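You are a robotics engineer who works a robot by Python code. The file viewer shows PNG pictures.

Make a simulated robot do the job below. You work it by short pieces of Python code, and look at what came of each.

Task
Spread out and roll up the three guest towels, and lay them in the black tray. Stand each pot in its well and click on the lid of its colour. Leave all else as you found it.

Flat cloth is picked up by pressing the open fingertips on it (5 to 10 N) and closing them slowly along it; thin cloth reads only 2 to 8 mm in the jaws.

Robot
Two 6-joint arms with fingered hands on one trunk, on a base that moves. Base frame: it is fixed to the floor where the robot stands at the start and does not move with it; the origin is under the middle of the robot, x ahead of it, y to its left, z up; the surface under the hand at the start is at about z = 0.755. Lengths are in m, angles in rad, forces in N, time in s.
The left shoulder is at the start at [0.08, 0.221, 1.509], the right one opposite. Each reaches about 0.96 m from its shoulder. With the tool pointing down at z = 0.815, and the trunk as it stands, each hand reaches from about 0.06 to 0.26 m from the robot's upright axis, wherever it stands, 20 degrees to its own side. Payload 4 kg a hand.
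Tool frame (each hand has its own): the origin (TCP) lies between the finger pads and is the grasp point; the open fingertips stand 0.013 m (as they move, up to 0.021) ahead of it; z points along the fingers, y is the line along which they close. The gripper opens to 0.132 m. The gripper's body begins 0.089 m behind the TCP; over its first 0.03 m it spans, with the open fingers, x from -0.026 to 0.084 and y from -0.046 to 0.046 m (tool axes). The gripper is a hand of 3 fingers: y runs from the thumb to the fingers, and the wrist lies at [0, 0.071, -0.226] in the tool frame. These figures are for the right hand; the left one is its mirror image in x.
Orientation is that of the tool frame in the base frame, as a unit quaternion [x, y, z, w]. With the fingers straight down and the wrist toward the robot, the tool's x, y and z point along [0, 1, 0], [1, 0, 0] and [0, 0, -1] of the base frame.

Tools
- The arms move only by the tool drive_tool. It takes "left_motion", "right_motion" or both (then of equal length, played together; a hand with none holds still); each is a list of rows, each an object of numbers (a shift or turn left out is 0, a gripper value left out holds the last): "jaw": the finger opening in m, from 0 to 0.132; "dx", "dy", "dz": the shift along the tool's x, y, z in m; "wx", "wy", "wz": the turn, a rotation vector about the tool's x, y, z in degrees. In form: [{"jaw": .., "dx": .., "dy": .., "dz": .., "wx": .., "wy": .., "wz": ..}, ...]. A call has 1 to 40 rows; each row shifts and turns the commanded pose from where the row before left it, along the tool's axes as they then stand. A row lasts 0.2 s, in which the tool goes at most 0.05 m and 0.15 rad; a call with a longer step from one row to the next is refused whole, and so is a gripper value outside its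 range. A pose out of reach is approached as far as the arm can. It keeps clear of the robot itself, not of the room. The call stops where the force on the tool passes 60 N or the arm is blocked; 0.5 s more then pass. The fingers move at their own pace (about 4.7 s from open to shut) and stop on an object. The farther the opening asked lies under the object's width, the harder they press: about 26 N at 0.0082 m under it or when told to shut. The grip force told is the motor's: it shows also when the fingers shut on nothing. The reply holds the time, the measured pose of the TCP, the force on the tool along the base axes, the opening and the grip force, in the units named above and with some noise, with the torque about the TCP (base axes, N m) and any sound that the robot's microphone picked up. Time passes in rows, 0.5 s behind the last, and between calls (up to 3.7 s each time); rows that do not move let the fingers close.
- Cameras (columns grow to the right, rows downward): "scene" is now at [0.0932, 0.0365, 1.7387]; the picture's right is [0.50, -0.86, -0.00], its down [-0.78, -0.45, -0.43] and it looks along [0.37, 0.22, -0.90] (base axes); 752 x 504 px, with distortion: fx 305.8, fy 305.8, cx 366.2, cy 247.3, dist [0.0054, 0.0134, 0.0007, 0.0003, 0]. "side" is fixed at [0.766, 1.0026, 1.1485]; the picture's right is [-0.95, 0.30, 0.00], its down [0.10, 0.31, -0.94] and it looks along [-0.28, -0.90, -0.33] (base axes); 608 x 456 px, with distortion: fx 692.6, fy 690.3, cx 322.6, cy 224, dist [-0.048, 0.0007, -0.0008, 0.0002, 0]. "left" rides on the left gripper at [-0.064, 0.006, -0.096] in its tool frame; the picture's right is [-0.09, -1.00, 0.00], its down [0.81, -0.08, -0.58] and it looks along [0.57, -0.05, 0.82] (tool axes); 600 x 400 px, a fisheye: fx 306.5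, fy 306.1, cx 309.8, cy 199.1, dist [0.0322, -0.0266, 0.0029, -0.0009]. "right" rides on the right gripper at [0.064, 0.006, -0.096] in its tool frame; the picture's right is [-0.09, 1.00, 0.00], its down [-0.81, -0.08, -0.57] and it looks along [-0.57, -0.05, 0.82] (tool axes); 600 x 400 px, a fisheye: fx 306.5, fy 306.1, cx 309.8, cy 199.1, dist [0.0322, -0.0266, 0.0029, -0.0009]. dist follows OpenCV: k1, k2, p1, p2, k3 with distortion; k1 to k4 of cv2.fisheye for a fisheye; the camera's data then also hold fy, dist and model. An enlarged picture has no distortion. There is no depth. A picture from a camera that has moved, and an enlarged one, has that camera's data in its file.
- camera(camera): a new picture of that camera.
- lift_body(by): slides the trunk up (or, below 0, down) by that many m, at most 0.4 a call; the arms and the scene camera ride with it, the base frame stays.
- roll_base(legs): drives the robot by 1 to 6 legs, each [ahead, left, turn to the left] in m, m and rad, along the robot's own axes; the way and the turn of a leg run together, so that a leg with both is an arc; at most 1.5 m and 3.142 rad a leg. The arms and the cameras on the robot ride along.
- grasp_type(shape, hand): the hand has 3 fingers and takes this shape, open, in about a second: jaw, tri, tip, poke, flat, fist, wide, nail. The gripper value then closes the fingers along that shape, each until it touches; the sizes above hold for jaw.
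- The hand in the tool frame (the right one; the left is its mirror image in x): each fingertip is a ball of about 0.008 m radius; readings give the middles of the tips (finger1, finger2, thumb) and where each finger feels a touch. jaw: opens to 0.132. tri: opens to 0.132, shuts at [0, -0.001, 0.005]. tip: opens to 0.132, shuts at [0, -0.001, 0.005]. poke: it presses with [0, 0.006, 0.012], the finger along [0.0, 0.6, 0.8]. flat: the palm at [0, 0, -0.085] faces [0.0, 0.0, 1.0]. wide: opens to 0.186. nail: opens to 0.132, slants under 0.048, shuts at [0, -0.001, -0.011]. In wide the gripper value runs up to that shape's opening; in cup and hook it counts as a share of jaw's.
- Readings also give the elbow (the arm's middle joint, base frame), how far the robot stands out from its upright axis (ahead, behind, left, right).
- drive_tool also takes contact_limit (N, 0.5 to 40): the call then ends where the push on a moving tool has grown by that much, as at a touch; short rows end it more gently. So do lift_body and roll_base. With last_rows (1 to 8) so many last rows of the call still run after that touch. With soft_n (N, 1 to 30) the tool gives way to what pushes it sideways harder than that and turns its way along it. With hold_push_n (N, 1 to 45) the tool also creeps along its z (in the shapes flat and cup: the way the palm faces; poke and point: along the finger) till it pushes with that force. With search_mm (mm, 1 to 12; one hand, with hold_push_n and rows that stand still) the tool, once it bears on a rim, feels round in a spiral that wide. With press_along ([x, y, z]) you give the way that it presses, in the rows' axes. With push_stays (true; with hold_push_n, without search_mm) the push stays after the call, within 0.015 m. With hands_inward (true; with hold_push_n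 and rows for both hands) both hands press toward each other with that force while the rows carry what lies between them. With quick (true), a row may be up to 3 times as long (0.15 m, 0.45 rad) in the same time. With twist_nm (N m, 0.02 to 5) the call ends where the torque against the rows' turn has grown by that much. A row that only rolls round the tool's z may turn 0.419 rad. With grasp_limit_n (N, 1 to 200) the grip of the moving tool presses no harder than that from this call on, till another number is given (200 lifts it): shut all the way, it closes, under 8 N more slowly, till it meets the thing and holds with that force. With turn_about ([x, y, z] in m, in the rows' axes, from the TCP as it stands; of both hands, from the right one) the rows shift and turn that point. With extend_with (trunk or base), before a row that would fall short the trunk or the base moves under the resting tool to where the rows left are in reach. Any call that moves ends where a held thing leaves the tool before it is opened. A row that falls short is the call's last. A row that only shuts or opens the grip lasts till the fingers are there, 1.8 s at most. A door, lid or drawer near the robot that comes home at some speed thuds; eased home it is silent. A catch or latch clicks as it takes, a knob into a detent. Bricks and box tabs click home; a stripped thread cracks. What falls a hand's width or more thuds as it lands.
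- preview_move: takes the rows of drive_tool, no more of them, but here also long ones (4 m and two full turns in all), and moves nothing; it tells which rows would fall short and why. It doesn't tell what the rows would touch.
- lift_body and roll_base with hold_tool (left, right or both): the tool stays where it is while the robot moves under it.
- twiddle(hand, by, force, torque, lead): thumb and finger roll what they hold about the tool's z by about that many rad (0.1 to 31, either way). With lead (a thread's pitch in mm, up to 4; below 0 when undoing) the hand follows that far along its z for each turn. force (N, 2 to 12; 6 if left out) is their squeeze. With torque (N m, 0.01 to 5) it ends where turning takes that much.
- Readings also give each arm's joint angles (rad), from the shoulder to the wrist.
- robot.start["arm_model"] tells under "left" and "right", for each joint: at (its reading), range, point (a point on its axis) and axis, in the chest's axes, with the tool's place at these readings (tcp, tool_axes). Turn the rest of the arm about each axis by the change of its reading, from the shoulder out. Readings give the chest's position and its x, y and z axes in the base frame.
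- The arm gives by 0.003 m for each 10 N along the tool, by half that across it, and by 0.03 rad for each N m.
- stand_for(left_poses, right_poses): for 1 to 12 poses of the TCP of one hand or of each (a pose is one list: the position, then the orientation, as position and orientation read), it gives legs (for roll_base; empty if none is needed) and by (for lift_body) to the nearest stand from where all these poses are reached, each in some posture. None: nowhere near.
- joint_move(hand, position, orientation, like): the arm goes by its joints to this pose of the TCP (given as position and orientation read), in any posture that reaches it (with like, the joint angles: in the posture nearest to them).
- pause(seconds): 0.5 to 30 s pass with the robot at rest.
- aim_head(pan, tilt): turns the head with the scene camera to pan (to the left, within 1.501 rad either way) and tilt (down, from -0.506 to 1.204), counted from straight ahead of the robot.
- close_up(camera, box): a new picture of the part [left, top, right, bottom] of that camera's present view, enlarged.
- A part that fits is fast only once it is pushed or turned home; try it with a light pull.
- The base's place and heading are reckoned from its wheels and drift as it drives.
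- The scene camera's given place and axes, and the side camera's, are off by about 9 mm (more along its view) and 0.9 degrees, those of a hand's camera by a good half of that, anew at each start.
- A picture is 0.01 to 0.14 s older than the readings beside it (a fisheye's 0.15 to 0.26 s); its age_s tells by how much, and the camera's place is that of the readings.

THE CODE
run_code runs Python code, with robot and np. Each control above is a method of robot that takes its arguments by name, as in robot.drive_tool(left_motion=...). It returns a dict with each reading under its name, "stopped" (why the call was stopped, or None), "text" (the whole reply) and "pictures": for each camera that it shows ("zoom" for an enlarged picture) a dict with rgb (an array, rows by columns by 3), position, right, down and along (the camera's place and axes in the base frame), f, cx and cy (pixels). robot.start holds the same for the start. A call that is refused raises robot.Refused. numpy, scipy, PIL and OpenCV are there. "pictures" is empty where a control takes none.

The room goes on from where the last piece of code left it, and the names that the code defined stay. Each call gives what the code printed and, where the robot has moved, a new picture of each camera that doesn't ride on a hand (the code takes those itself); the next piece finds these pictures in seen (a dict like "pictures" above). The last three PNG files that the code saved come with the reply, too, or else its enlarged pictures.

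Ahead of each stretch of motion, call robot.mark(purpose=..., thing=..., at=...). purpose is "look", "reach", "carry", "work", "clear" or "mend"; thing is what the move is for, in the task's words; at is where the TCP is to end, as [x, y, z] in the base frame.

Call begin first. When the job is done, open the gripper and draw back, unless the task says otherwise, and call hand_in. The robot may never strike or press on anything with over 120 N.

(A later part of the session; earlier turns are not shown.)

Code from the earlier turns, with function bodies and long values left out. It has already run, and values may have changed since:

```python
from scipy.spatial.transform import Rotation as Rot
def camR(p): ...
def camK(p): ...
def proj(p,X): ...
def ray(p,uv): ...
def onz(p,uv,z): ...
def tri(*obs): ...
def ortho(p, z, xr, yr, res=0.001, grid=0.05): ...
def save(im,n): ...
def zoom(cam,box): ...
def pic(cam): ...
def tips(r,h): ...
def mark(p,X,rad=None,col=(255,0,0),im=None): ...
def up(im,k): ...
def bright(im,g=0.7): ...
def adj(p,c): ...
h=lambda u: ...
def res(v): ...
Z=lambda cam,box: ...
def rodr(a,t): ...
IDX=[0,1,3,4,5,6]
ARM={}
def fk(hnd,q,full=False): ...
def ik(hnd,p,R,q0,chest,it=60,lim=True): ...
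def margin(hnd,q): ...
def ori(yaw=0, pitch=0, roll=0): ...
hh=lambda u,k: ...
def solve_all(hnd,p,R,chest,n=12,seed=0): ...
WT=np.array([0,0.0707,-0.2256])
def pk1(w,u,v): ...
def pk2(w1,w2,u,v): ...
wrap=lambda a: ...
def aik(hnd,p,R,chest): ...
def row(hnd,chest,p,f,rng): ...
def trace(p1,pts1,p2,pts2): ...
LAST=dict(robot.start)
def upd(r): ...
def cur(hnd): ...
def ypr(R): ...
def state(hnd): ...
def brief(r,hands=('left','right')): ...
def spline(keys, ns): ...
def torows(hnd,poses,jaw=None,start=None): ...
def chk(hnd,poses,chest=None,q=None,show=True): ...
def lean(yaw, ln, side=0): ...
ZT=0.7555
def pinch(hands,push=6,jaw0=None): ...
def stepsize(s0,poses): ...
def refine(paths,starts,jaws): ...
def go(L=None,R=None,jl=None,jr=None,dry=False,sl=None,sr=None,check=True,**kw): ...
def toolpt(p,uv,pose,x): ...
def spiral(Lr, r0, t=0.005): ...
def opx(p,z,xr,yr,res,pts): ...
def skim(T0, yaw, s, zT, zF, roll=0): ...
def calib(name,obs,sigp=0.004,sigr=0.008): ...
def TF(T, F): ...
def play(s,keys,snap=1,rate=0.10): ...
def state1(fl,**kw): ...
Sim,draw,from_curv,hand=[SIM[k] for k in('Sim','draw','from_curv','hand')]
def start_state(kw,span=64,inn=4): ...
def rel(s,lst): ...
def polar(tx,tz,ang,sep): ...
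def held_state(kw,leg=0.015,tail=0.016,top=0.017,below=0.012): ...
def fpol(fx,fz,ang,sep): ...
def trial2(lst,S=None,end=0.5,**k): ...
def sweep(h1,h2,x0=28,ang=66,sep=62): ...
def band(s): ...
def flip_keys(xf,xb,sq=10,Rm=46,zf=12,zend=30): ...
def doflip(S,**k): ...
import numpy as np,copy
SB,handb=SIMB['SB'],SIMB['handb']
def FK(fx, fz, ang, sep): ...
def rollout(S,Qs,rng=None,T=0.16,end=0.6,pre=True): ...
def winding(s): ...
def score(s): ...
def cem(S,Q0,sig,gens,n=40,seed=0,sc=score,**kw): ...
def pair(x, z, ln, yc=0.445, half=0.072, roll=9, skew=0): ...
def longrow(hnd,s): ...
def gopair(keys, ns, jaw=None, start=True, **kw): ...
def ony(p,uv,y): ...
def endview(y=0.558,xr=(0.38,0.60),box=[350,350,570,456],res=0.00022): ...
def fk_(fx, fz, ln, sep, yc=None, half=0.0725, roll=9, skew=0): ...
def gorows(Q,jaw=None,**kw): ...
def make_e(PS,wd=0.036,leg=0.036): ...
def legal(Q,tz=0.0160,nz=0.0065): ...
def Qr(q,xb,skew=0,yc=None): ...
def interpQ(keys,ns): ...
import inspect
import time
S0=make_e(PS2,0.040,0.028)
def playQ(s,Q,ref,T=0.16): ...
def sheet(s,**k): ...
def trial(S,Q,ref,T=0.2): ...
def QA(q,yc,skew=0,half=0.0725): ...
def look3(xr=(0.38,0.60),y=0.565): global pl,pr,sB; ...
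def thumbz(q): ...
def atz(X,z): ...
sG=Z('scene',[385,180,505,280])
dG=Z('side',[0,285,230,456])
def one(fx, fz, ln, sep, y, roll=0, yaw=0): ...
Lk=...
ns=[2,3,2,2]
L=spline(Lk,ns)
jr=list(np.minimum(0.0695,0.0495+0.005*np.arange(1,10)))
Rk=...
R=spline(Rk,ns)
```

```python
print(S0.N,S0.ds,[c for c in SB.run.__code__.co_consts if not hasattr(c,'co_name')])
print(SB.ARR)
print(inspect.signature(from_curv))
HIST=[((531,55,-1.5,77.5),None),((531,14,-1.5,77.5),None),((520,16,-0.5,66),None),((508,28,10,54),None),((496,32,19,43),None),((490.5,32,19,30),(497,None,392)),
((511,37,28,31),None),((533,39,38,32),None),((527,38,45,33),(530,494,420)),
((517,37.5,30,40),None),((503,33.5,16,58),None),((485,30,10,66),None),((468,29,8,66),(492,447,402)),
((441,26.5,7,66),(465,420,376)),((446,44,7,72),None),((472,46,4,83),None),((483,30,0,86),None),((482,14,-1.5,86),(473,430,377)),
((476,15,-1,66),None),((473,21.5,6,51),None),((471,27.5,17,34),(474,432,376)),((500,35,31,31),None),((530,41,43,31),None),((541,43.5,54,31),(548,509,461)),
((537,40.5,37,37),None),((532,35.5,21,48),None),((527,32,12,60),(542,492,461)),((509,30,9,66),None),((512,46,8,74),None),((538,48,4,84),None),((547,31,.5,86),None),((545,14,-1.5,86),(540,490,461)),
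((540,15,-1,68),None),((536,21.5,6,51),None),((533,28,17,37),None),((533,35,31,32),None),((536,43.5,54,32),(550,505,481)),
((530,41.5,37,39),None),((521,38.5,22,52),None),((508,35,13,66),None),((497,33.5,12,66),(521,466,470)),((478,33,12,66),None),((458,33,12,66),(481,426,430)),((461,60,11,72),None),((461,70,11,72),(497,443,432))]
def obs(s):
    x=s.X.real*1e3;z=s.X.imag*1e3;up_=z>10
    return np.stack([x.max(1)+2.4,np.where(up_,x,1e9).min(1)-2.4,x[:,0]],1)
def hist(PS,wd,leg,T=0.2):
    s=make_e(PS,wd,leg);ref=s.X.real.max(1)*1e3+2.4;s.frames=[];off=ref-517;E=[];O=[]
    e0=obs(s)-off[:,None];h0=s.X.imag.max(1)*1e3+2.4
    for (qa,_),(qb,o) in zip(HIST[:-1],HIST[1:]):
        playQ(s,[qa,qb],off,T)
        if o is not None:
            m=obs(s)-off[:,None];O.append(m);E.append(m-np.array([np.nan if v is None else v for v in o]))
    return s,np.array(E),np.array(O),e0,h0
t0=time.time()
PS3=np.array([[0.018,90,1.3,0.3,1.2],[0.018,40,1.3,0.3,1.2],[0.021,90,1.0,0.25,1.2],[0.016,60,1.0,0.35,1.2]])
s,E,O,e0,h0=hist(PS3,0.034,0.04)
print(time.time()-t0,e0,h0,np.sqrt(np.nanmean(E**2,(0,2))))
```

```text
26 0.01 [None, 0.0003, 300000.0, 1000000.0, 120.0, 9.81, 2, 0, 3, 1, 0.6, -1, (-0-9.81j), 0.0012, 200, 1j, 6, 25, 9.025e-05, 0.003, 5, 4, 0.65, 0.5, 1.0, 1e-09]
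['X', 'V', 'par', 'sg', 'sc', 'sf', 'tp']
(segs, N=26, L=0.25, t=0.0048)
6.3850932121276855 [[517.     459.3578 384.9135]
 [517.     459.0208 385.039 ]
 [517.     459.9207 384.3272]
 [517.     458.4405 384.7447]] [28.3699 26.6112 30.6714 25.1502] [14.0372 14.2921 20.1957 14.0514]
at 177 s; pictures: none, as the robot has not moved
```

```python
import dis,io
rng=np.random.default_rng(1)
n=100
PE=np.c_[rng.uniform(0.012,0.022,n),np.exp(rng.uniform(np.log(10),np.log(200),n)),rng.uniform(0.5,1.6,n),rng.uniform(0.12,0.55,n),rng.uniform(0.8,1.8,n)]
t0=time.time()
s,E,O,e0,h0=hist(PE,0.031,0.05)
err=np.sqrt(np.nanmean(E**2,(0,2)));o=np.argsort(err)
print(time.time()-t0)
for i in o[:12]:print(np.round(PE[i],3),round(err[i],1),'e',np.round(e0[i]),round(h0[i]),'turns',round(s.turns()[i],2))
print(np.round(E[:,o[0]].T));print(np.round(E[:,o[1]].T))
ix=[i for i,(q,ob) in enumerate(HIST[1:]) if ob is not None]
ims=[]
for b in o[:5]:
    fr=s.show(b);ims.append(np.array(draw([fr[i] for i in ix],cols=13,xr=(-0.02,0.2),zr=(-0.005,0.07),sc=560)))
save(np.vstack(ims),'m1.png')
```

```text
17.42570447921753
[ 0.021 17.554  0.522  0.282  1.354] 13.9 e [517. 454. 378.] 30 turns 1.17
[ 0.017 25.544  0.711  0.237  1.076] 15.8 e [517. 453. 378.] 26 turns 1.55
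[ 0.022 38.316  0.658  0.277  1.108] 16.3 e [517. 454. 378.] 28 turns 1.47
[ 0.016 35.288  0.705  0.372  1.526] 16.8 e [517. 453. 379.] 26 turns 1.51
[ 0.021 43.2    0.896  0.39   1.356] 16.8 e [517. 453. 380.] 28 turns 1.44
[ 0.014 32.706  0.602  0.189  1.764] 17.0 e [517. 452. 379.] 24 turns 1.51
[ 0.016 18.005  0.816  0.317  1.342] 17.1 e [517. 454. 379.] 25 turns 1.21
[ 0.02  45.541  0.786  0.332  1.516] 17.5 e [517. 454. 379.] 28 turns 1.18
[ 0.016 14.657  0.572  0.237  1.592] 17.6 e [517. 455. 378.] 26 turns 1.51
[ 0.016 38.134  1.542  0.249  1.73 ] 17.8 e [517. 451. 381.] 26 turns 1.48
[ 0.019 19.475  0.683  0.243  1.475] 19.3 e [517. 453. 379.] 28 turns 1.53
[ 0.018 31.357  0.961  0.354  1.688] 19.3 e [517. 453. 379.] 27 turns 1.53
[[ 19.  19.   2.   3.  -6.  -5.   3.   6.  19.  -2.  12.  13.   2.]
 [ nan   9. -18. -18. -27.   5.  -3. -18. -15.  -7. -20. -19. -33.]
 [ -9.  13. -16. -15. -18.  -7.  11.  11.   8. -12. -11.  -8. -12.]]
[[ 20.  23.   7.   8.  -2.  -9.   4.   5.  -3.  -0.  -2.  -0. -19.]
 [ nan   9. -16. -16. -26.   1.  -5. -10. -18. -13. -13. -11. -30.]
 [ -9.  15. -35. -36. -38.  -7.   6.   4.   4.  22.   2.   4.   0.]]
at 177 s; pictures: m1.png
```

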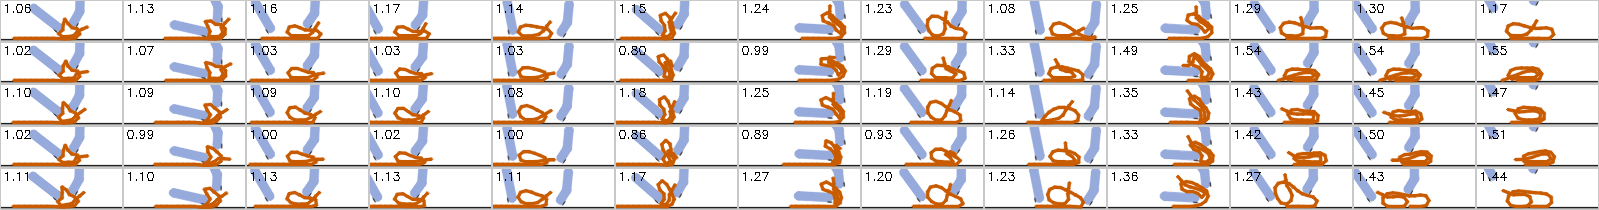

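```python
print(ARM['left']['rg'].T,ARM['right']['rg'].T)
def RL(yaw,lnx=0,lny=0):
    # yaw first, then lean back toward the robot by lny, then to the left by lnx
    return Rot.from_euler('x',-lnx,degrees=True).as_matrix()@Rot.from_euler('y',-lny,degrees=True).as_matrix()@ori(yaw)
def best(hnd,p,R,chest):
    so=[q for q in aik(hnd,p,R,np.array(chest)) if q[4]<0]
    return max([margin(hnd,q).min() for q in so],default=-9),(max(so,key=lambda q:margin(hnd,q).min()) if so else None)
def rng_(f,vals):
    ok=[v for v in vals if f(v)>0.02];return (min(ok),max(ok),len(ok)) if ok else None
for cz in (1.53,1.48,1.43):
  for cy in (0.36,0.42):
    ch=[0.0735,cy,cz];print('chest',ch)
    for x in (0.42,0.47,0.52):
        out=[]
        for yaw in (0,180):
            for hnd,y in (('left',0.52),('right',0.38)):
                out.append((yaw,hnd[0],rng_(lambda l:best(hnd,[x,y,0.785],RL(yaw,0,l),ch)[0],range(-60,61,3))))
        print(x,out)
    print(' along x:',[(hnd[0],x,yaw,rng_(lambda l:best(hnd,[x,0.45,0.785],RL(yaw,l,8),ch)[0],range(-60,61,3))) for hnd,x,yaw in (('left',0.45,90),('left',0.59,90),('right',0.45,-90),('right',0.59,-90),('right',0.45,90),('right',0.59,90),('left',0.45,-90),('left',0.59,-90))])
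```

```text
[[-1.8675 -1.1519  0.0349 -2.8623 -2.0071 -3.002 ]
 [ 1.8675  2.1642  2.5656  2.8623  2.0071  3.002 ]] [[-1.8675 -1.1519  0.0349 -2.8623 -2.0071 -3.002 ]
 [ 1.8675  2.1642  2.5656  2.8623  2.0071  3.002 ]]
chest [0.0735, 0.36, 1.53]
0.42 [(0, 'l', (-3, 60, 22)), (0, 'r', (-15, 60, 26)), (180, 'l', (-39, 60, 34)), (180, 'r', (-48, 54, 35))]
0.47 [(0, 'l', (-18, 60, 27)), (0, 'r', (-6, 60, 23)), (180, 'l', (-33, 60, 32)), (180, 'r', (-42, 54, 33))]
0.52 [(0, 'l', (-9, 60, 24)), (0, 'r', (3, 60, 20)), (180, 'l', (-27, 60, 30)), (180, 'r', (-33, 51, 29))]
 along x: [('l', 0.45, 90, (-60, 51, 38)), ('l', 0.59, 90, (-45, 30, 26)), ('r', 0.45, -90, (-51, 39, 31)), ('r', 0.59, -90, (-24, 12, 13)), ('r', 0.45, 90, (-60, 6, 23)), ('r', 0.59, 90, (-60, -21, 14)), ('l', 0.45, -90, (-30, 60, 31)), ('l', 0.59, -90, (-9, 60, 24))]
chest [0.0735, 0.42, 1.53]
0.42 [(0, 'l', (-9, 60, 24)), (0, 'r', (-18, 60, 27)), (180, 'l', (-57, 60, 40)), (180, 'r', (-54, 60, 39))]
0.47 [(0, 'l', (-15, 60, 26)), (0, 'r', (-12, 60, 25)), (180, 'l', (-51, 60, 38)), (180, 'r', (-45, 57, 35))]
0.52 [(0, 'l', (-6, 60, 23)), (0, 'r', (-3, 60, 22)), (180, 'l', (-42, 60, 35)), (180, 'r', (-39, 57, 33))]
 along x: [('l', 0.45, 90, (-57, 51, 37)), ('l', 0.59, 90, (-36, 30, 23)), ('r', 0.45, -90, (-51, 48, 34)), ('r', 0.59, -90, (-30, 27, 20)), ('r', 0.45, 90, (-60, 15, 26)), ('r', 0.59, 90, (-60, -9, 18)), ('l', 0.45, -90, (-24, 60, 29)), ('l', 0.59, -90, (-3, 60, 22))]
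chest [0.0735, 0.36, 1.48]
0.42 [(0, 'l', (9, 60, 18)), (0, 'r', (-3, 60, 22)), (180, 'l', (-39, 60, 34)), (180, 'r', (-60, 60, 41))]
0.47 [(0, 'l', (9, 60, 18)), (0, 'r', (-15, 60, 26)), (180, 'l', (-30, 60, 31)), (180, 'r', (-51, 60, 38))]
0.52 [(0, 'l', (6, 60, 19)), (0, 'r', (-9, 60, 24)), (180, 'l', (-24, 60, 29)), (180, 'r', (-42, 60, 35))]
 along x: [('l', 0.45, 90, (-60, 60, 41)), ('l', 0.59, 90, (-57, 45, 35)), ('r', 0.45, -90, (-60, 51, 38)), ('r', 0.59, -90, (-42, 30, 25)), ('r', 0.45, 90, (-60, 15, 26)), ('r', 0.59, 90, (-60, -6, 19)), ('l', 0.45, -90, (-24, 60, 29)), ('l', 0.59, -90, (-24, 60, 29))]
chest [0.0735, 0.42, 1.48]
0.42 [(0, 'l', (6, 60, 19)), (0, 'r', (3, 60, 20)), (180, 'l', (-60, 60, 41)), (180, 'r', (-60, 60, 41))]
0.47 [(0, 'l', (6, 60, 19)), (0, 'r', (3, 60, 20)), (180, 'l', (-60, 60, 41)), (180, 'r', (-57, 60, 40))]
0.52 [(0, 'l', (3, 60, 20)), (0, 'r', (-12, 60, 25)), (180, 'l', (-51, 60, 38)), (180, 'r', (-48, 60, 37))]
 along x: [('l', 0.45, 90, (-60, 60, 41)), ('l', 0.59, 90, (-51, 45, 33)), ('r', 0.45, -90, (-60, 60, 41)), ('r', 0.59, -90, (-45, 39, 29)), ('r', 0.45, 90, (-60, 24, 29)), ('r', 0.59, 90, (-60, 6, 23)), ('l', 0.45, -90, (-18, 60, 27)), ('l', 0.59, -90, (-15, 60, 26))]
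chest [0.0735, 0.36, 1.43]
0.42 [(0, 'l', (18, 60, 15)), (0, 'r', (9, 60, 18)), (180, 'l', (-39, 60, 34)), (180, 'r', (-60, 60, 41))]
0.47 [(0, 'l', (18, 60, 15)), (0, 'r', (12, 60, 17)), (180, 'l', (-30, 60, 31)), (180, 'r', (-60, 60, 41))]
0.52 [(0, 'l', (18, 60, 15)), (0, 'r', (9, 60, 18)), (180, 'l', (-21, 60, 28)), (180, 'r', (-51, 60, 38))]
 along x: [('l', 0.45, 90, (-60, 60, 41)), ('l', 0.59, 90, (-60, 57, 40)), ('r', 0.45, -90, (-60, 60, 41)), ('r', 0.59, -90, (-57, 39, 33)), ('r', 0.45, 90, (-60, 0, 21)), ('r', 0.59, 90, (-60, 6, 23)), ('l', 0.45, -90, (-12, 60, 25)), ('l', 0.59, -90, (-33, 60, 32))]
chest [0.0735, 0.42, 1.43]
0.42 [(0, 'l', (15, 60, 16)), (0, 'r', (15, 60, 16)), (180, 'l', (-60, 60, 41)), (180, 'r', (-60, 60, 41))]
0.47 [(0, 'l', (18, 60, 15)), (0, 'r', (15, 60, 16)), (180, 'l', (-60, 60, 41)), (180, 'r', (-60, 60, 41))]
0.52 [(0, 'l', (18, 60, 15)), (0, 'r', (15, 60, 16)), (180, 'l', (-60, 60, 41)), (180, 'r', (-54, 60, 39))]
 along x: [('l', 0.45, 90, (-60, 60, 41)), ('l', 0.59, 90, (-60, 57, 40)), ('r', 0.45, -90, (-60, 60, 41)), ('r', 0.59, -90, (-57, 51, 37)), ('r', 0.45, 90, (-60, 0, 21)), ('r', 0.59, 90, (-60, 15, 26)), ('l', 0.45, -90, (-3, 60, 22)), ('l', 0.59, -90, (-24, 60, 29))]
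at 177 s; pictures: none, as the robot has not moved
```

```python
def R180(ln,sg,roll,skew=0):
    return Rot.from_euler('z',skew,degrees=True).as_matrix()@Rot.from_euler('y',-ln,degrees=True).as_matrix()@Rot.from_euler('x',-sg*roll,degrees=True).as_matrix()@ori(180)
for ch in ([0.0735,0.361,1.50],[0.0735,0.42,1.50],[0.0735,0.42,1.46]):
  for roll in (0,6):
    print(ch,'roll',roll)
    for hnd,sg,y in (('left',1,0.515),('right',-1,0.385)):
        o=[]
        for ln in (-55,-40,-20,0,20,40,55):
            m,q=best(hnd,[0.48,y,0.785],R180(ln,sg,roll),ch);o.append((ln,round(m,2),None if q is None else round(q[5],2)))
        print('  ',hnd,[(a,float(b),c if c is None else float(c)) for a,b,c in o])
```

```text
[0.0735, 0.361, 1.5] roll 0
   left [(-55, -0.02, -3.02), (-40, 0.01, -2.99), (-20, 0.08, -2.93), (0, 0.25, -2.75), (20, 0.77, -1.9), (40, 0.6, -0.69), (55, 0.39, -0.43)]
   right [(-55, -9.0, None), (-40, 0.39, -2.61), (-20, 0.57, -2.43), (0, 0.9, -2.1), (20, 0.94, -1.56), (40, 0.78, -1.04), (55, 0.65, -0.72)]
[0.0735, 0.361, 1.5] roll 6
   left [(-55, -0.02, -3.02), (-40, 0.0, -3.0), (-20, 0.02, -2.98), (0, 0.08, -2.92), (20, 0.76, -2.24), (40, 0.21, -0.31), (55, 0.09, -0.18)]
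   right [(-55, -9.0, None), (-40, 0.39, -2.62), (-20, 0.55, -2.45), (0, 0.87, -2.13), (20, 0.99, -1.51), (40, 0.83, -0.93), (55, 0.73, -0.63)]
[0.0735, 0.42, 1.5] roll 0
   left [(-55, -9.0, None), (-40, 0.15, -2.85), (-20, 0.26, -2.74), (0, 0.54, -2.47), (20, 0.83, -1.71), (40, 0.83, -0.92), (55, 0.7, -0.62)]
   right [(-55, -9.0, None), (-40, 0.28, -2.72), (-20, 0.43, -2.57), (0, 0.75, -2.25), (20, 0.93, -1.62), (40, 0.9, -1.01), (55, 0.72, -0.71)]
[0.0735, 0.42, 1.5] roll 6
   left [(-55, 0.08, -2.92), (-40, 0.14, -2.87), (-20, 0.21, -2.79), (0, 0.42, -2.58), (20, 0.81, -1.72), (40, 0.75, -0.71), (55, 0.52, -0.46)]
   right [(-55, -9.0, None), (-40, 0.27, -2.73), (-20, 0.4, -2.6), (0, 0.69, -2.31), (20, 0.9, -1.58), (40, 0.9, -0.88), (55, 0.74, -0.59)]
[0.0735, 0.42, 1.46] roll 0
   left [(-55, 0.1, -2.9), (-40, 0.15, -2.85), (-20, 0.24, -2.76), (0, 0.47, -2.53), (20, 0.79, -1.9), (40, 0.76, -1.08), (55, 0.76, -0.75)]
   right [(-55, 0.21, -2.8), (-40, 0.28, -2.72), (-20, 0.41, -2.6), (0, 0.67, -2.33), (20, 0.89, -1.78), (40, 0.87, -1.17), (55, 0.79, -0.86)]
[0.0735, 0.42, 1.46] roll 6
   left [(-55, 0.11, -2.89), (-40, 0.15, -2.85), (-20, 0.21, -2.79), (0, 0.38, -2.63), (20, 0.76, -1.96), (40, 0.73, -0.89), (55, 0.58, -0.58)]
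   right [(-55, 0.22, -2.78), (-40, 0.28, -2.72), (-20, 0.38, -2.62), (0, 0.63, -2.38), (20, 0.85, -1.77), (40, 0.83, -1.04), (55, 0.8, -0.74)]
at 177 s; pictures: none, as the robot has not moved
```

```python
print(np.round(ARM['right']['ax'],2),np.round(ARM['right']['R'],2),WT)
def follow(hnd,PR,ch,q=None,every=1):
    q=np.array(LAST[hnd+'_joint angles'])[IDX] if q is None else q;out=[]
    for p,R in PR:
        so=aik(hnd,p,R,np.array(ch))
        if not so: out.append(None);continue
        q=min(so,key=lambda a:np.abs(a-q).sum());out.append(q)
    return out
ch=[0.0735,0.361,1.50]
for hnd,y in (('left',0.515),('right',0.385)):
    for d in (1,-1):
        PR=[([0.48,y,0.86],RL(d*a,0,20*(1-a/180))) for a in range(0,181,15)]+[([0.48,y,0.785],RL(180,0,l)) for l in (0,-20,-40,-20,0,10,20,30,40,55)]
        o=follow(hnd,PR,ch);print(hnd,d)
        print(np.round(np.array([q[3:] if q is not None else [9,9,9] for q in o]).T,1))
```

```text
[[ 0.    0.   -1.  ]
 [ 0.33 -0.94 -0.  ]
 [ 0.33 -0.94 -0.  ]
 [ 0.92  0.32 -0.2 ]
 [ 0.28 -0.93 -0.23]
 [-0.64  0.   -0.77]] [[-0.  1.  0.]
 [ 1.  0.  0.]
 [ 0.  0. -1.]] [ 0.      0.0707 -0.2256]
left 1
[[ 0.1  0.2  0.4  0.5  0.6  0.7  0.7  0.7  0.7  0.5  0.3  0.1 -0.2 -0.3
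  -0.1  0.  -0.1 -0.3 -0.5 -1.1 -1.9 -2.3 -2.5]
 [-1.9 -1.9 -1.9 -1.8 -1.7 -1.6 -1.4 -1.3 -1.1 -1.  -0.8 -0.8 -0.9 -0.7
  -1.  -1.3 -1.  -0.7 -0.5 -0.3 -0.4 -0.6 -1. ]
 [ 0.2  0.4  0.6  0.8  1.   1.2  1.4  1.6  1.9  2.2  2.6  3.  -2.8 -2.7
  -2.9 -3.  -2.9 -2.7 -2.5 -1.9 -1.1 -0.7 -0.4]]
left -1
[[ 0.1 -0.1 -0.2 -0.4 -0.5 -0.6 -0.7 -0.7 -0.8 -0.7 -0.6 -0.5 -0.2 -0.3
  -0.1  0.  -0.1 -0.3 -0.5 -1.1 -1.9 -2.3 -2.5]
 [-1.9 -2.  -2.  -2.  -1.9 -1.8 -1.7 -1.6 -1.4 -1.3 -1.1 -1.  -0.9 -0.7
  -1.  -1.3 -1.  -0.7 -0.5 -0.3 -0.4 -0.6 -1. ]
 [ 0.2  0.  -0.2 -0.5 -0.7 -0.9 -1.1 -1.3 -1.5 -1.8 -2.1 -2.4 -2.8 -2.7
  -2.9 -3.  -2.9 -2.7 -2.5 -1.9 -1.1 -0.7 -0.4]]
right 1
[[ 0.2  0.1 -0.  -0.2 -0.3 -0.5 -0.6 -0.7 -0.7 -0.8 -0.7 -0.7 -0.5 -0.6
  -0.2  0.  -0.2 -0.6 -0.9 -1.2 -1.4 -1.7 -1.9]
 [-1.9 -2.  -2.  -2.1 -2.1 -2.  -1.9 -1.8 -1.7 -1.6 -1.4 -1.2 -1.1 -0.9
  -1.1 -1.2 -1.1 -0.9 -0.8 -0.9 -0.9 -1.1 -1.4]
 [ 0.7  0.5  0.2 -0.  -0.3 -0.5 -0.8 -1.  -1.2 -1.5 -1.7 -2.  -2.2 -2.1
  -2.4 -2.6 -2.4 -2.1 -1.9 -1.6 -1.3 -1.  -0.7]]
right -1
[[ 0.2  0.4  0.5  0.5  0.6  0.6  0.6  0.5  0.3  0.1 -0.2 -0.4 -0.5 -0.6
  -0.2  0.  -0.2 -0.6 -0.9 -1.2 -1.4 -1.7 -1.9]
 [-1.9 -1.8 -1.7 -1.5 -1.4 -1.3 -1.1 -1.  -0.8 -0.8 -0.8 -0.9 -1.1 -0.9
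  -1.1 -1.2 -1.1 -0.9 -0.8 -0.9 -0.9 -1.1 -1.4]
 [ 0.7  0.9  1.1  1.3  1.5  1.7  1.9  2.2  2.5  3.  -2.9 -2.5 -2.2 -2.1
  -2.4 -2.6 -2.4 -2.1 -1.9 -1.6 -1.3 -1.  -0.7]]
at 177 s; pictures: none, as the robot has not moved
```

```python
PE=np.array([[0.018,30,1.0,0.28,1.2],[0.020,45,1.3,0.33,1.4],[0.016,20,0.7,0.24,1.1],[0.018,70,1.2,0.3,1.3],[0.021,25,0.9,0.36,1.0],[0.016,45,1.4,0.25,1.5]])
E0=make_e(PE,0.030,0.030);ref=E0.X.real.max(1)*1e3+2.4
print(obs(E0)-ref[:,None],E0.turns())
def TF(tx,tz,fx,fz): # thumb and finger ball centres -> key
    return (fx,fz,np.degrees(np.arctan2(fz-tz,fx-tx)),np.hypot(fx-tx,fz-tz))
def TL(tx,tz,ln,sep): l=np.radians(ln);return (tx+sep*np.cos(l),tz+sep*np.sin(l),ln,sep)
flip=[TL(-28,55,-13,44),TL(-28,23,-13,44),TL(-28,23,-12,35),TL(-28,24,0,29),TL(-30,34,10,27),TL(-36,40,22,27),TL(-48,32,40,27),TL(-60,20,54,27),TL(-76,18,32,36),TL(-104,18,15,54),TL(-104,60,15,54)]
s1=trial(E0,flip,ref,0.25);s1.run(0.6)
kw=dict(cols=11,xr=(0.0,0.18),zr=(-0.005,0.08),sc=740)
save(sheet(s1,**kw),'m1.png');print(s1.turns(),winding(s1),obs(s1)-ref[:,None])
```

```text
[[   0.      -55.0175 -147.0432]
 [   0.      -54.7399 -146.8651]
 [   0.      -56.1735 -147.8988]
 [   0.      -55.0742 -147.0216]
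 [   0.      -53.3389 -146.2962]
 [   0.      -56.1281 -147.6597]] [1.0049 1.0085 0.9997 1.0071 1.011  0.9999]
[1.022  1.0237 1.022  1.0225 1.0303 1.0168] [1.4107 1.4136 1.4164 1.426  1.3964 1.438 ] [[ -49.6477 -101.8755 -190.8802]
 [ -46.8759  -99.3244 -187.7794]
 [ -46.7262  -99.3746 -188.2369]
 [ -32.849   -86.9429 -173.7785]
 [ -33.3976  -85.7632 -172.2969]
 [ -45.3976 -101.5251 -186.7313]]
at 177 s; pictures: m1.png
```

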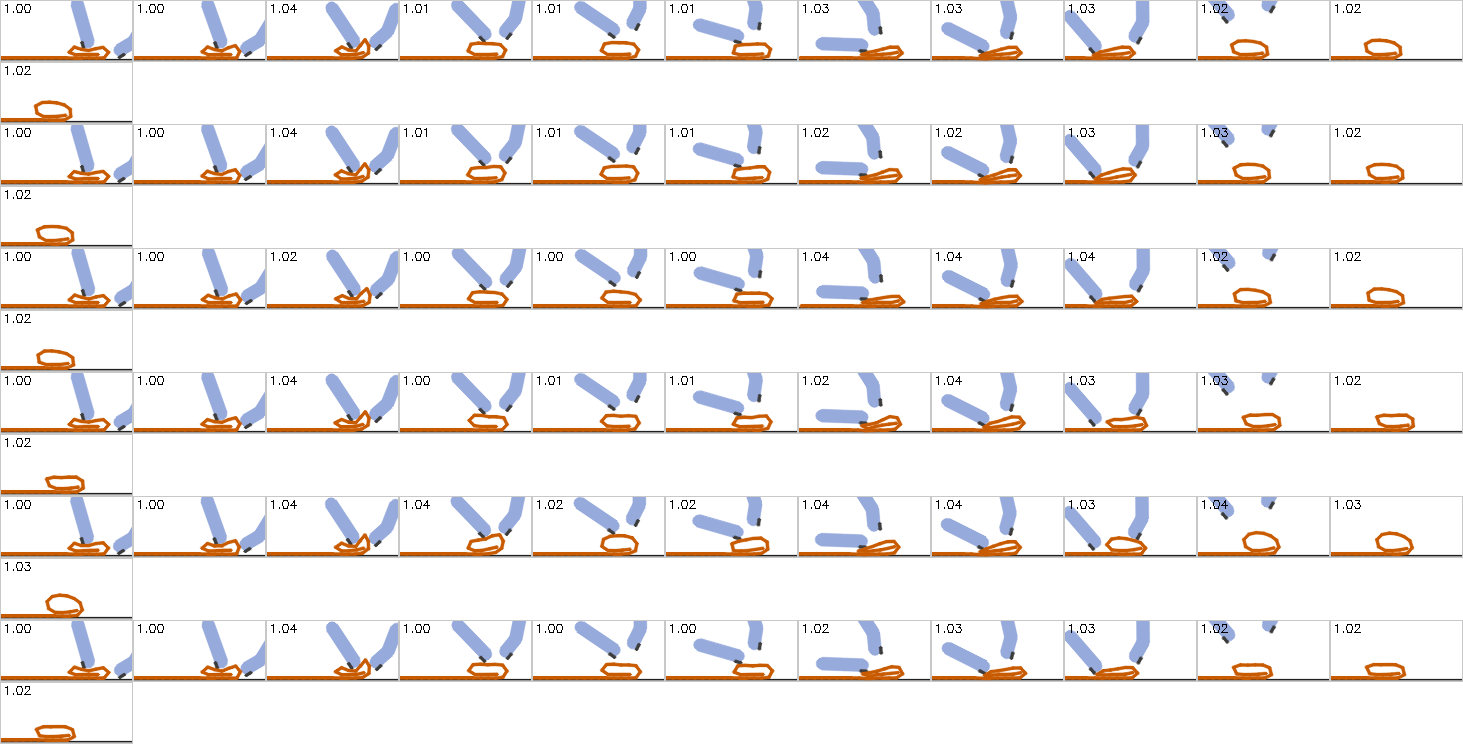

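```python
def keysF(p):
    # p: (n,13) -> keys (n,K,4)
    tx,tz,s0,l1,s1_,dz1,sg,x2,z2,l2,x3,x4,z4=p.T
    o=np.ones_like(tx)
    K=[TL(tx,tz+30,-13*o,s0),TL(tx,tz,-13*o,s0),TL(tx,tz,l1,s1_),TL(tx,tz+dz1,l1+4,sg),TL(x2,z2,l2,sg),TL(x3,19*o,54*o,sg),TL(x3-18,18*o,32*o,sg+10)]
    f=(x4,z4,np.degrees(np.arcsin(np.clip((z4-18)/58,-1,1))),58*o)
    K+=[f,(f[0],f[1]+35,f[2],f[3])]
    return np.stack([np.stack(k,-1) for k in K],1)
def runK(S,Qs,ref,rng=None,T=0.22,end=0.5):
    n=len(Qs);m=S.B;s=S.take(np.tile(np.arange(m),n));s.frames=[];Q=np.repeat(Qs,m,0).copy();Q[...,0]+=np.tile(ref,n)[:,None]
    if rng is not None:Q[...,0]+=rng.normal(0,2.5,(len(Q),1));Q[...,1]+=rng.normal(0,0.8,(len(Q),1))
    s.play(FK(*np.moveaxis(Q,-1,0)),T);s.run(end);return s
def crossed(s):
    A=s.X[:,:-1];D=np.diff(s.X,axis=1)
    cr=lambda a,b:(np.conj(a)*b).imag
    den=cr(D[:,:,None],D[:,None]);w=A[:,None]-A[:,:,None]
    with np.errstate(all='ignore'):t=cr(w,D[:,None])/den;u=cr(w,D[:,:,None])/den
    m=(t>0)&(t<1)&(u>0)&(u<1)&(np.abs(np.arange(A.shape[1])[:,None]-np.arange(A.shape[1])[None])>1);return m.any((1,2))
def cemF(S,ref,keysf,mu,sd,lo,hi,it=6,n=40,score=None,seed=0):
    rng=np.random.default_rng(seed);mu=np.array(mu,float);sd=np.array(sd,float)
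    for k in range(it):
        P=np.clip(mu+sd*rng.normal(size=(n,len(mu))),lo,hi);P[0]=mu
        s=runK(S,keysf(P),ref,rng);sc=score(s).reshape(n,-1);v=sc.mean(1)*0.7+sc.min(1)*0.3;o=np.argsort(-v)[:n//5]
        print(k,round(v[0],2),round(v[o[0]],2),np.round(P[o[0]]).astype(int).tolist());mu=P[o].mean(0);sd=0.5*sd+0.6*P[o].std(0)
    return mu,sd
def sc1(s):
    o=obs(s);w=o[:,0]-o[:,1]
    return np.nan_to_num(np.minimum(s.turns(),1.7)+winding(s)*0.5-np.maximum(w-45,0)*0.01-crossed(s)*0.8)
t0=time.time()
lo=[-55,16,45,-13,28,-2,23,-70,22,5,-100,-110,26];hi=[-22,30,80,5,45,12,33,-10,55,40,-30,-30,42]
mu1,sd1=cemF(E0,ref,keysF,[-38,22,56,-10,36,2,26,-38,38,20,-60,-62,32],[7,3,6,4,4,3,2,10,7,7,12,12,3],lo,hi,it=6,score=sc1)
print(time.time()-t0,np.round(mu1,1))
s1=runK(E0,keysF(mu1[None]),ref);kw['cols']=10
save(sheet(s1,**kw),'m1.png');print(s1.turns(),winding(s1),obs(s1)-ref[:,None])
```

```text
0 1.75 2.44 [-47, 19, 56, -10, 33, -2, 29, -33, 35, 18, -66, -97, 32]
1 2.36 2.45 [-48, 18, 57, -9, 35, 4, 28, -57, 47, 18, -57, -65, 34]
2 2.28 2.45 [-47, 21, 58, -11, 31, 4, 28, -30, 46, 17, -49, -84, 31]
3 2.4 2.44 [-42, 20, 65, -8, 33, 4, 28, -22, 40, 27, -54, -78, 28]
4 2.41 2.41 [-47, 20, 58, -10, 34, 2, 27, -35, 34, 18, -70, -87, 35]
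5 2.39 2.46 [-41, 19, 63, -10, 36, -2, 29, -26, 35, 37, -61, -81, 30]
39.23459219932556 [-46.1  18.3  61.4  -8.5  31.3   2.9  27.1 -38.1  35.3  18.7 -59.8 -82.8
  32.4]
[1.5519 1.5422 1.5411 1.5877 1.5334 1.5616] [1.9745 1.916  1.9823 1.9805 1.9108 1.9974] [[ -51.1908 -105.8749 -140.7397]
 [ -53.1599 -105.1948 -151.3791]
 [ -40.1196  -95.4241 -128.9757]
 [ -59.0991 -115.4489 -155.4983]
 [ -45.4174 -100.7928 -131.4405]
 [ -48.4292 -101.7995 -147.9658]]
at 177 s; pictures: m1.png
```

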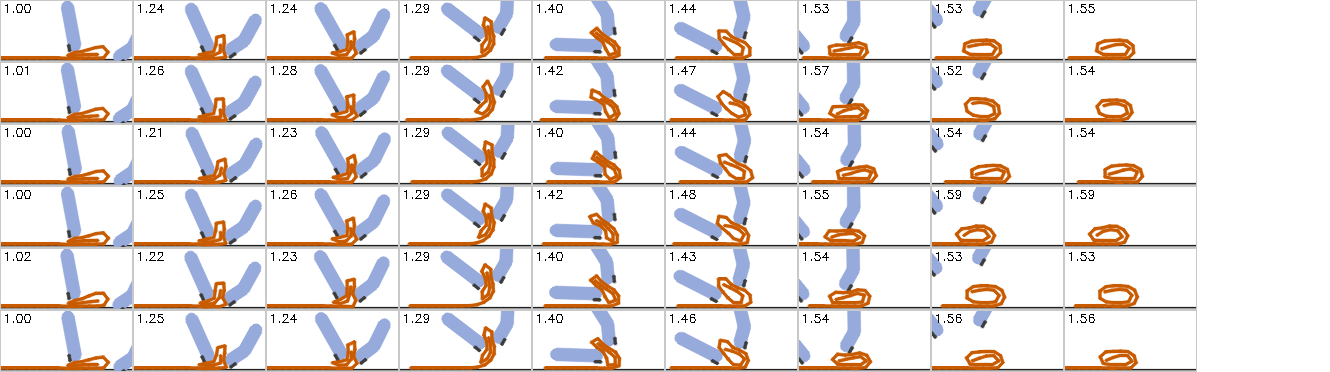

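```python
def mkF(lmin):
    def keysF(p):
        tx,tz,s0,fz1,s1_,dz1,sg,x2,z2,l2,x3,x4,z4=p.T
        o=np.ones_like(tx);ang=lambda fz,s:np.maximum(np.degrees(np.arcsin(np.clip((fz-tz)/s,-1,1))),lmin)
        l0=ang(12.5,s0);l1=ang(np.maximum(fz1,12.5),s1_)
        K=[TL(tx,tz+30,l0,s0),TL(tx,tz,l0,s0),TL(tx,tz,l1,s1_),TL(tx,tz+dz1,l1+4,sg),TL(x2,z2,l2,sg),TL(x3,19*o,54*o,sg),TL(x3-18,18*o,32*o,sg+10)]
        f=(x4,z4,np.degrees(np.arcsin(np.clip((z4-18)/58,-1,1))),58*o)
        K+=[f,(f[0],f[1]+35,f[2],f[3])]
        return np.stack([np.stack(k,-1) for k in K],1)
    return keysF
lo=[-58,17,45,12.5,28,0,25,-70,22,5,-100,-110,26];hi=[-22,30,85,30,45,12,36,-10,55,40,-30,-30,42]
RES={}
for lmin in (-2,-9):
    kf_=mkF(lmin)
    mu,sd=cemF(E0,ref,kf_,[-46,20,62,14,33,3,27,-38,36,19,-60,-82,32],[4,2,3,2,3,2,2,8,5,6,9,9,3],lo,hi,it=4,score=sc1)
    RES[lmin]=mu;print(lmin,np.round(mu,1))
ims=[]
for lmin in (-2,-9):
    s1=runK(E0,mkF(lmin)(RES[lmin][None]),ref);ims.append(sheet(s1,**kw));print(s1.turns(),np.round(obs(s1)-ref[:,None]).T)
save(np.vstack(ims),'m1.png')
```

```text
0 2.0 2.45 [-38, 17, 65, 12, 36, 2, 27, -38, 42, 17, -87, -89, 33]
1 2.37 2.44 [-50, 17, 62, 15, 34, 3, 29, -54, 44, 14, -48, -79, 33]
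2 2.37 2.45 [-51, 17, 61, 17, 33, 4, 25, -49, 35, 19, -46, -87, 28]
3 2.39 2.43 [-46, 18, 63, 15, 29, 1, 25, -34, 38, 23, -68, -90, 33]
-2 [-49.6  17.7  62.1  15.1  33.8   1.9  26.8 -38.2  38.2  22.2 -56.6 -87.8
  30.5]
0 2.12 2.46 [-38, 17, 65, 12, 36, 2, 27, -38, 42, 17, -87, -89, 33]
1 2.38 2.43 [-49, 17, 63, 14, 33, 4, 29, -54, 44, 13, -54, -79, 34]
2 2.41 2.44 [-46, 21, 64, 13, 30, 4, 28, -27, 43, 11, -54, -89, 30]
3 2.42 2.44 [-40, 22, 67, 14, 31, 3, 28, -27, 42, 17, -57, -85, 29]
-9 [-43.4  19.6  65.   14.   29.4   3.1  27.5 -32.7  40.8  15.8 -63.6 -84.6
  32.1]
[1.5924 1.5132 1.5779 1.5618 1.5253 1.5517] [[ -37.  -53.  -35.  -42.  -41.  -35.]
 [ -91. -106.  -90.  -93.  -96.  -85.]
 [-127. -154. -126. -141. -130. -138.]]
[1.5689 1.5378 1.569  1.5422 1.5418 1.5516] [[ -45.  -49.  -40.  -48.  -42.  -43.]
 [ -98. -101.  -96. -100.  -94.  -96.]
 [-137. -146. -135. -146. -135. -146.]]
at 177 s; pictures: m1.png
```

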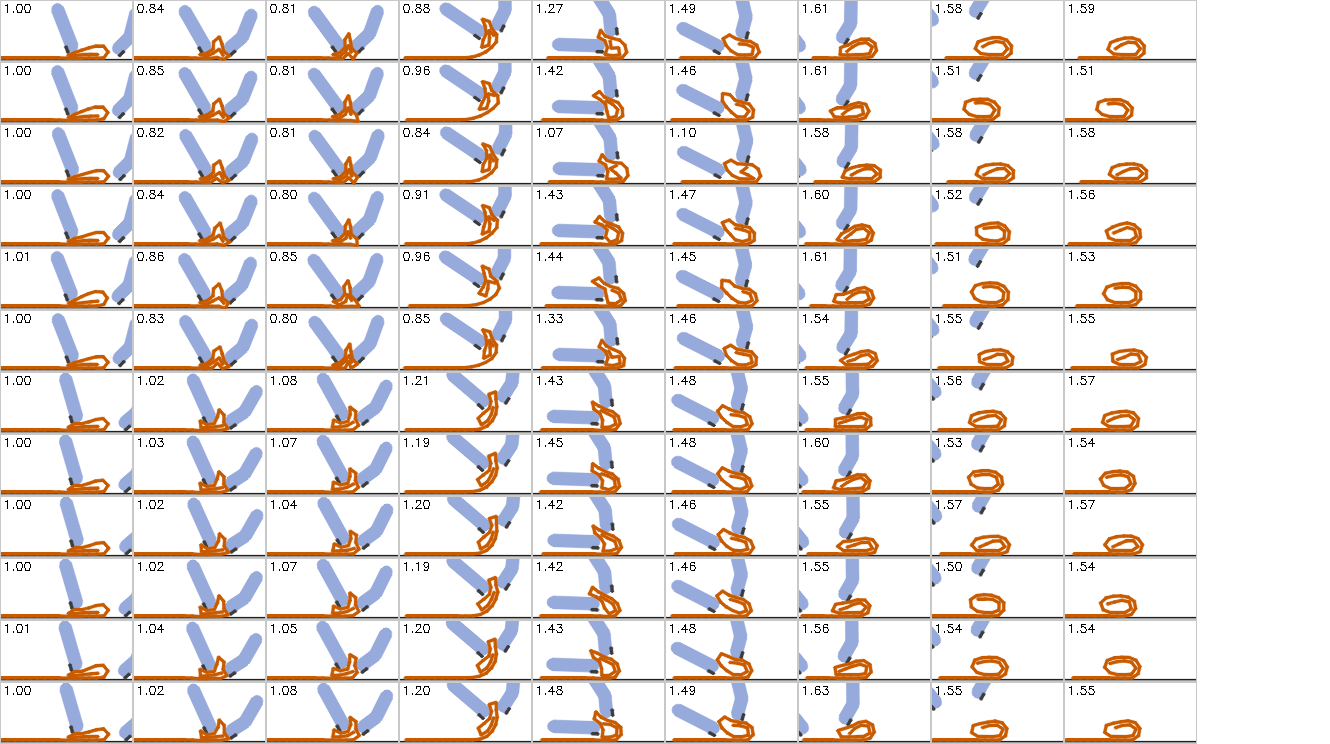

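```python
def flat(PS,x0=0.0):
    X=np.linspace(0.245,0,26)+x0+0.0024j
    return SB(np.tile(X,(len(PS),1)),PS,L=0.245)
def playT(s,K,T=0.25,off=None):
    K=np.repeat(np.array(K,float)[None],s.B,0)
    if off is not None:K[...,0]+=off[:,None]
    s.play(K,T)
def S1a(inn,jaw=0.045,sg=0.0075):
    s=flat(PE,0.39);x0=0.39+inn+(jaw+0.0165)/2
    playT(s,[(x0,0.04,3,jaw),(x0,0.0185,3,jaw),(x0,0.0185,3,jaw/2),(x0,0.0185,3,sg)],0.3)
    K=[(x0,0.775,3),(0.432,0.81,10),(0.425,0.90,27),(0.41,0.965,38),(0.398,0.932,36),(0.425,0.908,35),(0.49,0.85,33),(0.548,0.812,32)]
    playT(s,[(x,z-ZT,l,sg) for x,z,l in K],0.4);return s
sA=S1a(0.016);sA2=sA.take(np.arange(6));sA2.frames=list(sA.frames)
K=[(0.548,0.812,32),(0.567,0.810,38),(0.565,0.801,45),(0.545,0.799,47),(0.524,0.790,48),(0.513,0.781,48)]
playT(sA2,[(x,z-ZT,l,0.0075) for x,z,l in K],0.25)
playQ(sA2,[(524.5,32,48,24),(524,31,25,36),(524,27,8,62),(524,60,8,62)],np.zeros(6),0.3);sA2.run(0.4)
print(np.round(obs(sA2)).T,sA2.turns())
save(sheet(sA2,cols=10,xr=(0.37,0.66),zr=(-0.005,0.13),sc=520),'m1.png')
```

```text
[[6.31e+02 6.31e+02 6.30e+02 6.31e+02 6.31e+02 6.35e+02]
 [1.00e+09 1.00e+09 1.00e+09 1.00e+09 1.00e+09 1.00e+09]
 [6.28e+02 6.29e+02 6.28e+02 6.28e+02 6.29e+02 6.33e+02]] [-0.0004 -0.0004 -0.001  -0.0004 -0.0004 -0.0004]
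at 177 s; pictures: m1.png
```

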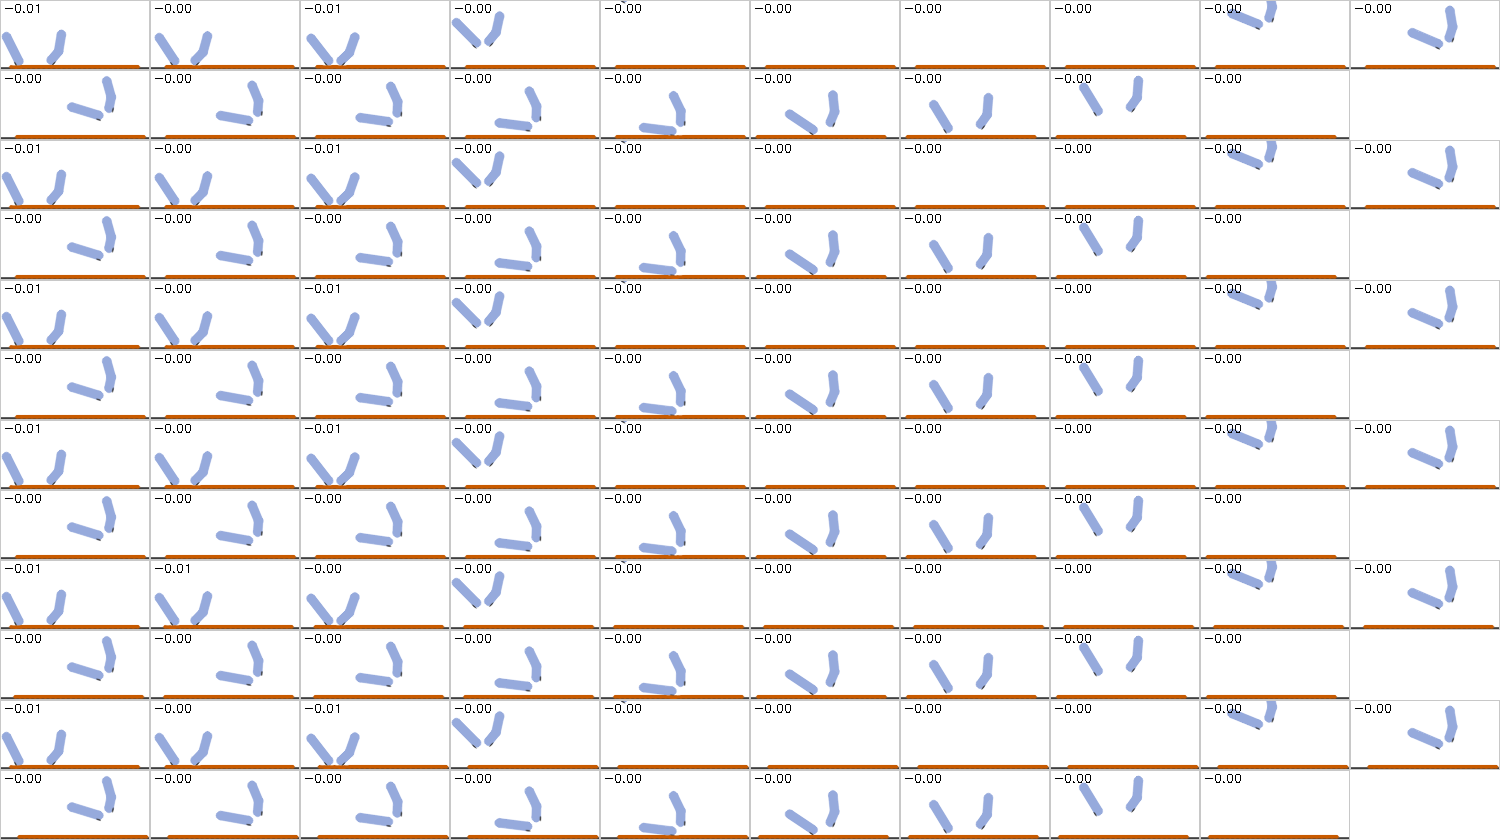

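```python
def ridge(PS,inn,s0,x0,bump=0.006):
    # strip lying from the near edge with a low arch between thumb and fingers
    s=np.linspace(0.245,0,26);xe=x0-inn-s0/2
    z=0.0024+bump*np.where(abs(s-inn-s0/2)<s0/2-0.006,np.cos(np.pi*(s-inn-s0/2)/(s0-0.012))**2,0)
    return SB(np.tile(xe+s+1j*z,(len(PS),1)),PS,L=0.245)
def S1a(inn,jaw=0.045,sg=0.0075,zp=0.0175,PS=None):
    x0=0.436;s=ridge(PE if PS is None else PS,inn,jaw+0.0165,x0,0.009)
    playT(s,[(x0,zp,0,jaw),(x0,zp,0,jaw/2),(x0,zp,0,sg)],0.2)
    K=[(x0,ZT+zp,0),(0.432,0.81,10),(0.425,0.90,27),(0.41,0.965,38),(0.398,0.932,36),(0.425,0.908,35),(0.49,0.85,33),(0.548,0.812,32)]
    playT(s,[(x,z-ZT,l,sg) for x,z,l in K],0.4);return s
def cont(s):
    o=s.take(np.arange(s.B));o.frames=list(s.frames);return o
sA=S1a(0.016);sA2=cont(sA)
K=[(0.548,0.812,32),(0.567,0.810,38),(0.565,0.801,45),(0.545,0.799,47),(0.524,0.790,48),(0.513,0.781,48)]
playT(sA2,[(x,z-ZT,l,0.0075) for x,z,l in K],0.25)
playQ(sA2,[(524.5,32,48,24),(524,31,25,36),(524,27,8,62),(524,60,8,62)],np.zeros(6),0.3);sA2.run(0.4)
print(np.round(obs(sA2)).T,sA2.turns())
def sheet2(s,ix,bs=None,**k): return np.vstack([np.array(draw([s.show(b)[i] for i in ix],cols=len(ix),**k)) for b in (range(s.B) if bs is None else bs)])
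save(sheet2(sA2,[1,2,8,9,10,11,12,13,14,15,17],xr=(0.39,0.62),zr=(-0.005,0.10),sc=600),'m1.png')
```

```text
[[5.51e+02 5.51e+02 5.52e+02 5.50e+02 6.07e+02 5.41e+02]
 [4.95e+02 4.96e+02 4.94e+02 4.94e+02 1.00e+09 4.29e+02]
 [4.16e+02 4.17e+02 4.17e+02 4.15e+02 6.04e+02 4.53e+02]] [ 1.0106  1.0002  1.0067  0.9809 -0.0098  0.4944]
at 177 s; pictures: m1.png
```

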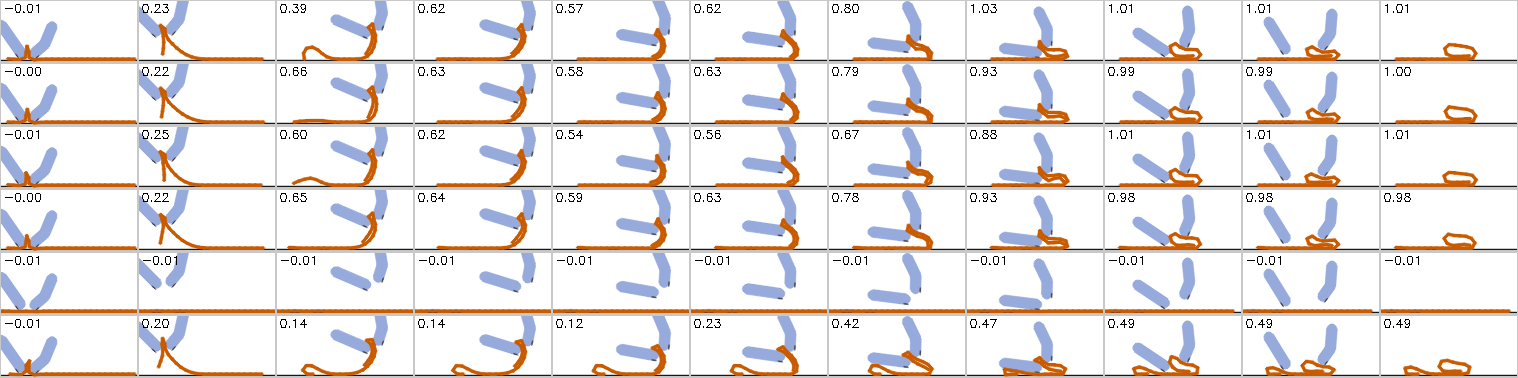

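```python
PE=np.array([[0.018,30,1.0,0.28,1.3],[0.020,45,1.3,0.33,1.4],[0.016,20,0.7,0.24,1.3],[0.018,70,1.2,0.3,1.3],[0.020,22,0.9,0.36,1.4],[0.017,45,1.4,0.25,1.5]])
def hang(inn,jaw=0.045,sg=0.0075,zp=0.017):
    x0=0.436;s=ridge(PE,inn,jaw+0.0165,x0,0.010)
    playT(s,[(x0,zp,0,jaw),(x0,zp,0,jaw/2),(x0,zp,0,sg)],0.2)
    K=[(x0,ZT+zp,0),(0.432,0.81,10),(0.425,0.90,27),(0.41,0.975,38),(0.395,0.975,38),(0.398,0.945,36),(0.425,0.915,35),(0.49,0.85,33),(0.548,0.812,32)]
    playT(s,[(x,z-ZT,l,sg) for x,z,l in K],0.6);return s
sA=hang(0.009);print(np.round(obs(sA)).T,sA.turns())
def TC(x,z,ln,sep): # TCP (mm) -> key
    l=np.radians(ln);return (x+sep/2*np.cos(l)+4.5*np.sin(l),z+sep/2*np.sin(l)-4.5*np.cos(l),ln,sep)
def keysT(p):
    x1,z1,x2,z2,x3,x4,z4=p.T;o=np.ones_like(x1)
    K=[TC(548*o,56.5*o,32*o,24*o),TC(x1,z1,46*o,24*o),TC(x2,z2,54*o,24*o),TL(x3,18.5*o,54*o,24*o),TL(x3-16,18*o,30*o,34*o)]
    f=(x4,z4,np.degrees(np.arcsin(np.clip((z4-18)/52,-1,1))),52*o);K+=[f,(f[0],f[1]+35,f[2],f[3])]
    return np.stack([np.stack(k,-1) for k in K],1)
def scT(s):
    o=obs(s);w=o[:,0]-o[:,1];tn=s.turns()
    return np.nan_to_num(np.minimum(tn,1.02)*2-np.clip(w-40,0,40)*0.02-crossed(s)*0.8)
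lo=[545,30,520,28,490,500,24];hi=[590,60,585,55,560,570,36]
muT,_=cemF(sA,np.zeros(6),keysT,[567,44,548,38,516,530,28],[6,5,8,4,8,8,2],lo,hi,it=5,score=scT)
print(np.round(muT,1))
sE=runK(sA,keysT(muT[None]),np.zeros(6));print(np.round(obs(sE)).T,sE.turns())
save(sheet(sE,cols=7,xr=(0.40,0.62),zr=(-0.005,0.08),sc=800),'m1.png')
```

```text
[[558. 558. 558. 558. 557. 557.]
 [424. 538. 421. 544. 538. 419.]
 [441. 402. 435. 393. 400. 441.]] [0.1909 0.6829 0.2154 0.6859 0.6803 0.1623]
0 0.93 1.17 [563, 43, 537, 35, 538, 538, 26]
1 1.07 1.2 [557, 46, 553, 42, 544, 530, 32]
2 1.11 1.2 [559, 53, 548, 35, 552, 520, 29]
3 1.06 1.22 [545, 51, 564, 37, 547, 522, 28]
4 1.17 1.24 [555, 46, 566, 38, 547, 512, 30]
[558.2  49.  559.2  39.8 544.8 520.4  30.2]
[[555. 539. 559. 566. 553. 546.]
 [506. 493. 509. 526. 498. 422.]
 [415. 389. 416. 401. 415. 449.]] [1.0305 1.0223 1.0113 1.006  1.0087 0.5001]
at 177 s; pictures: m1.png
```

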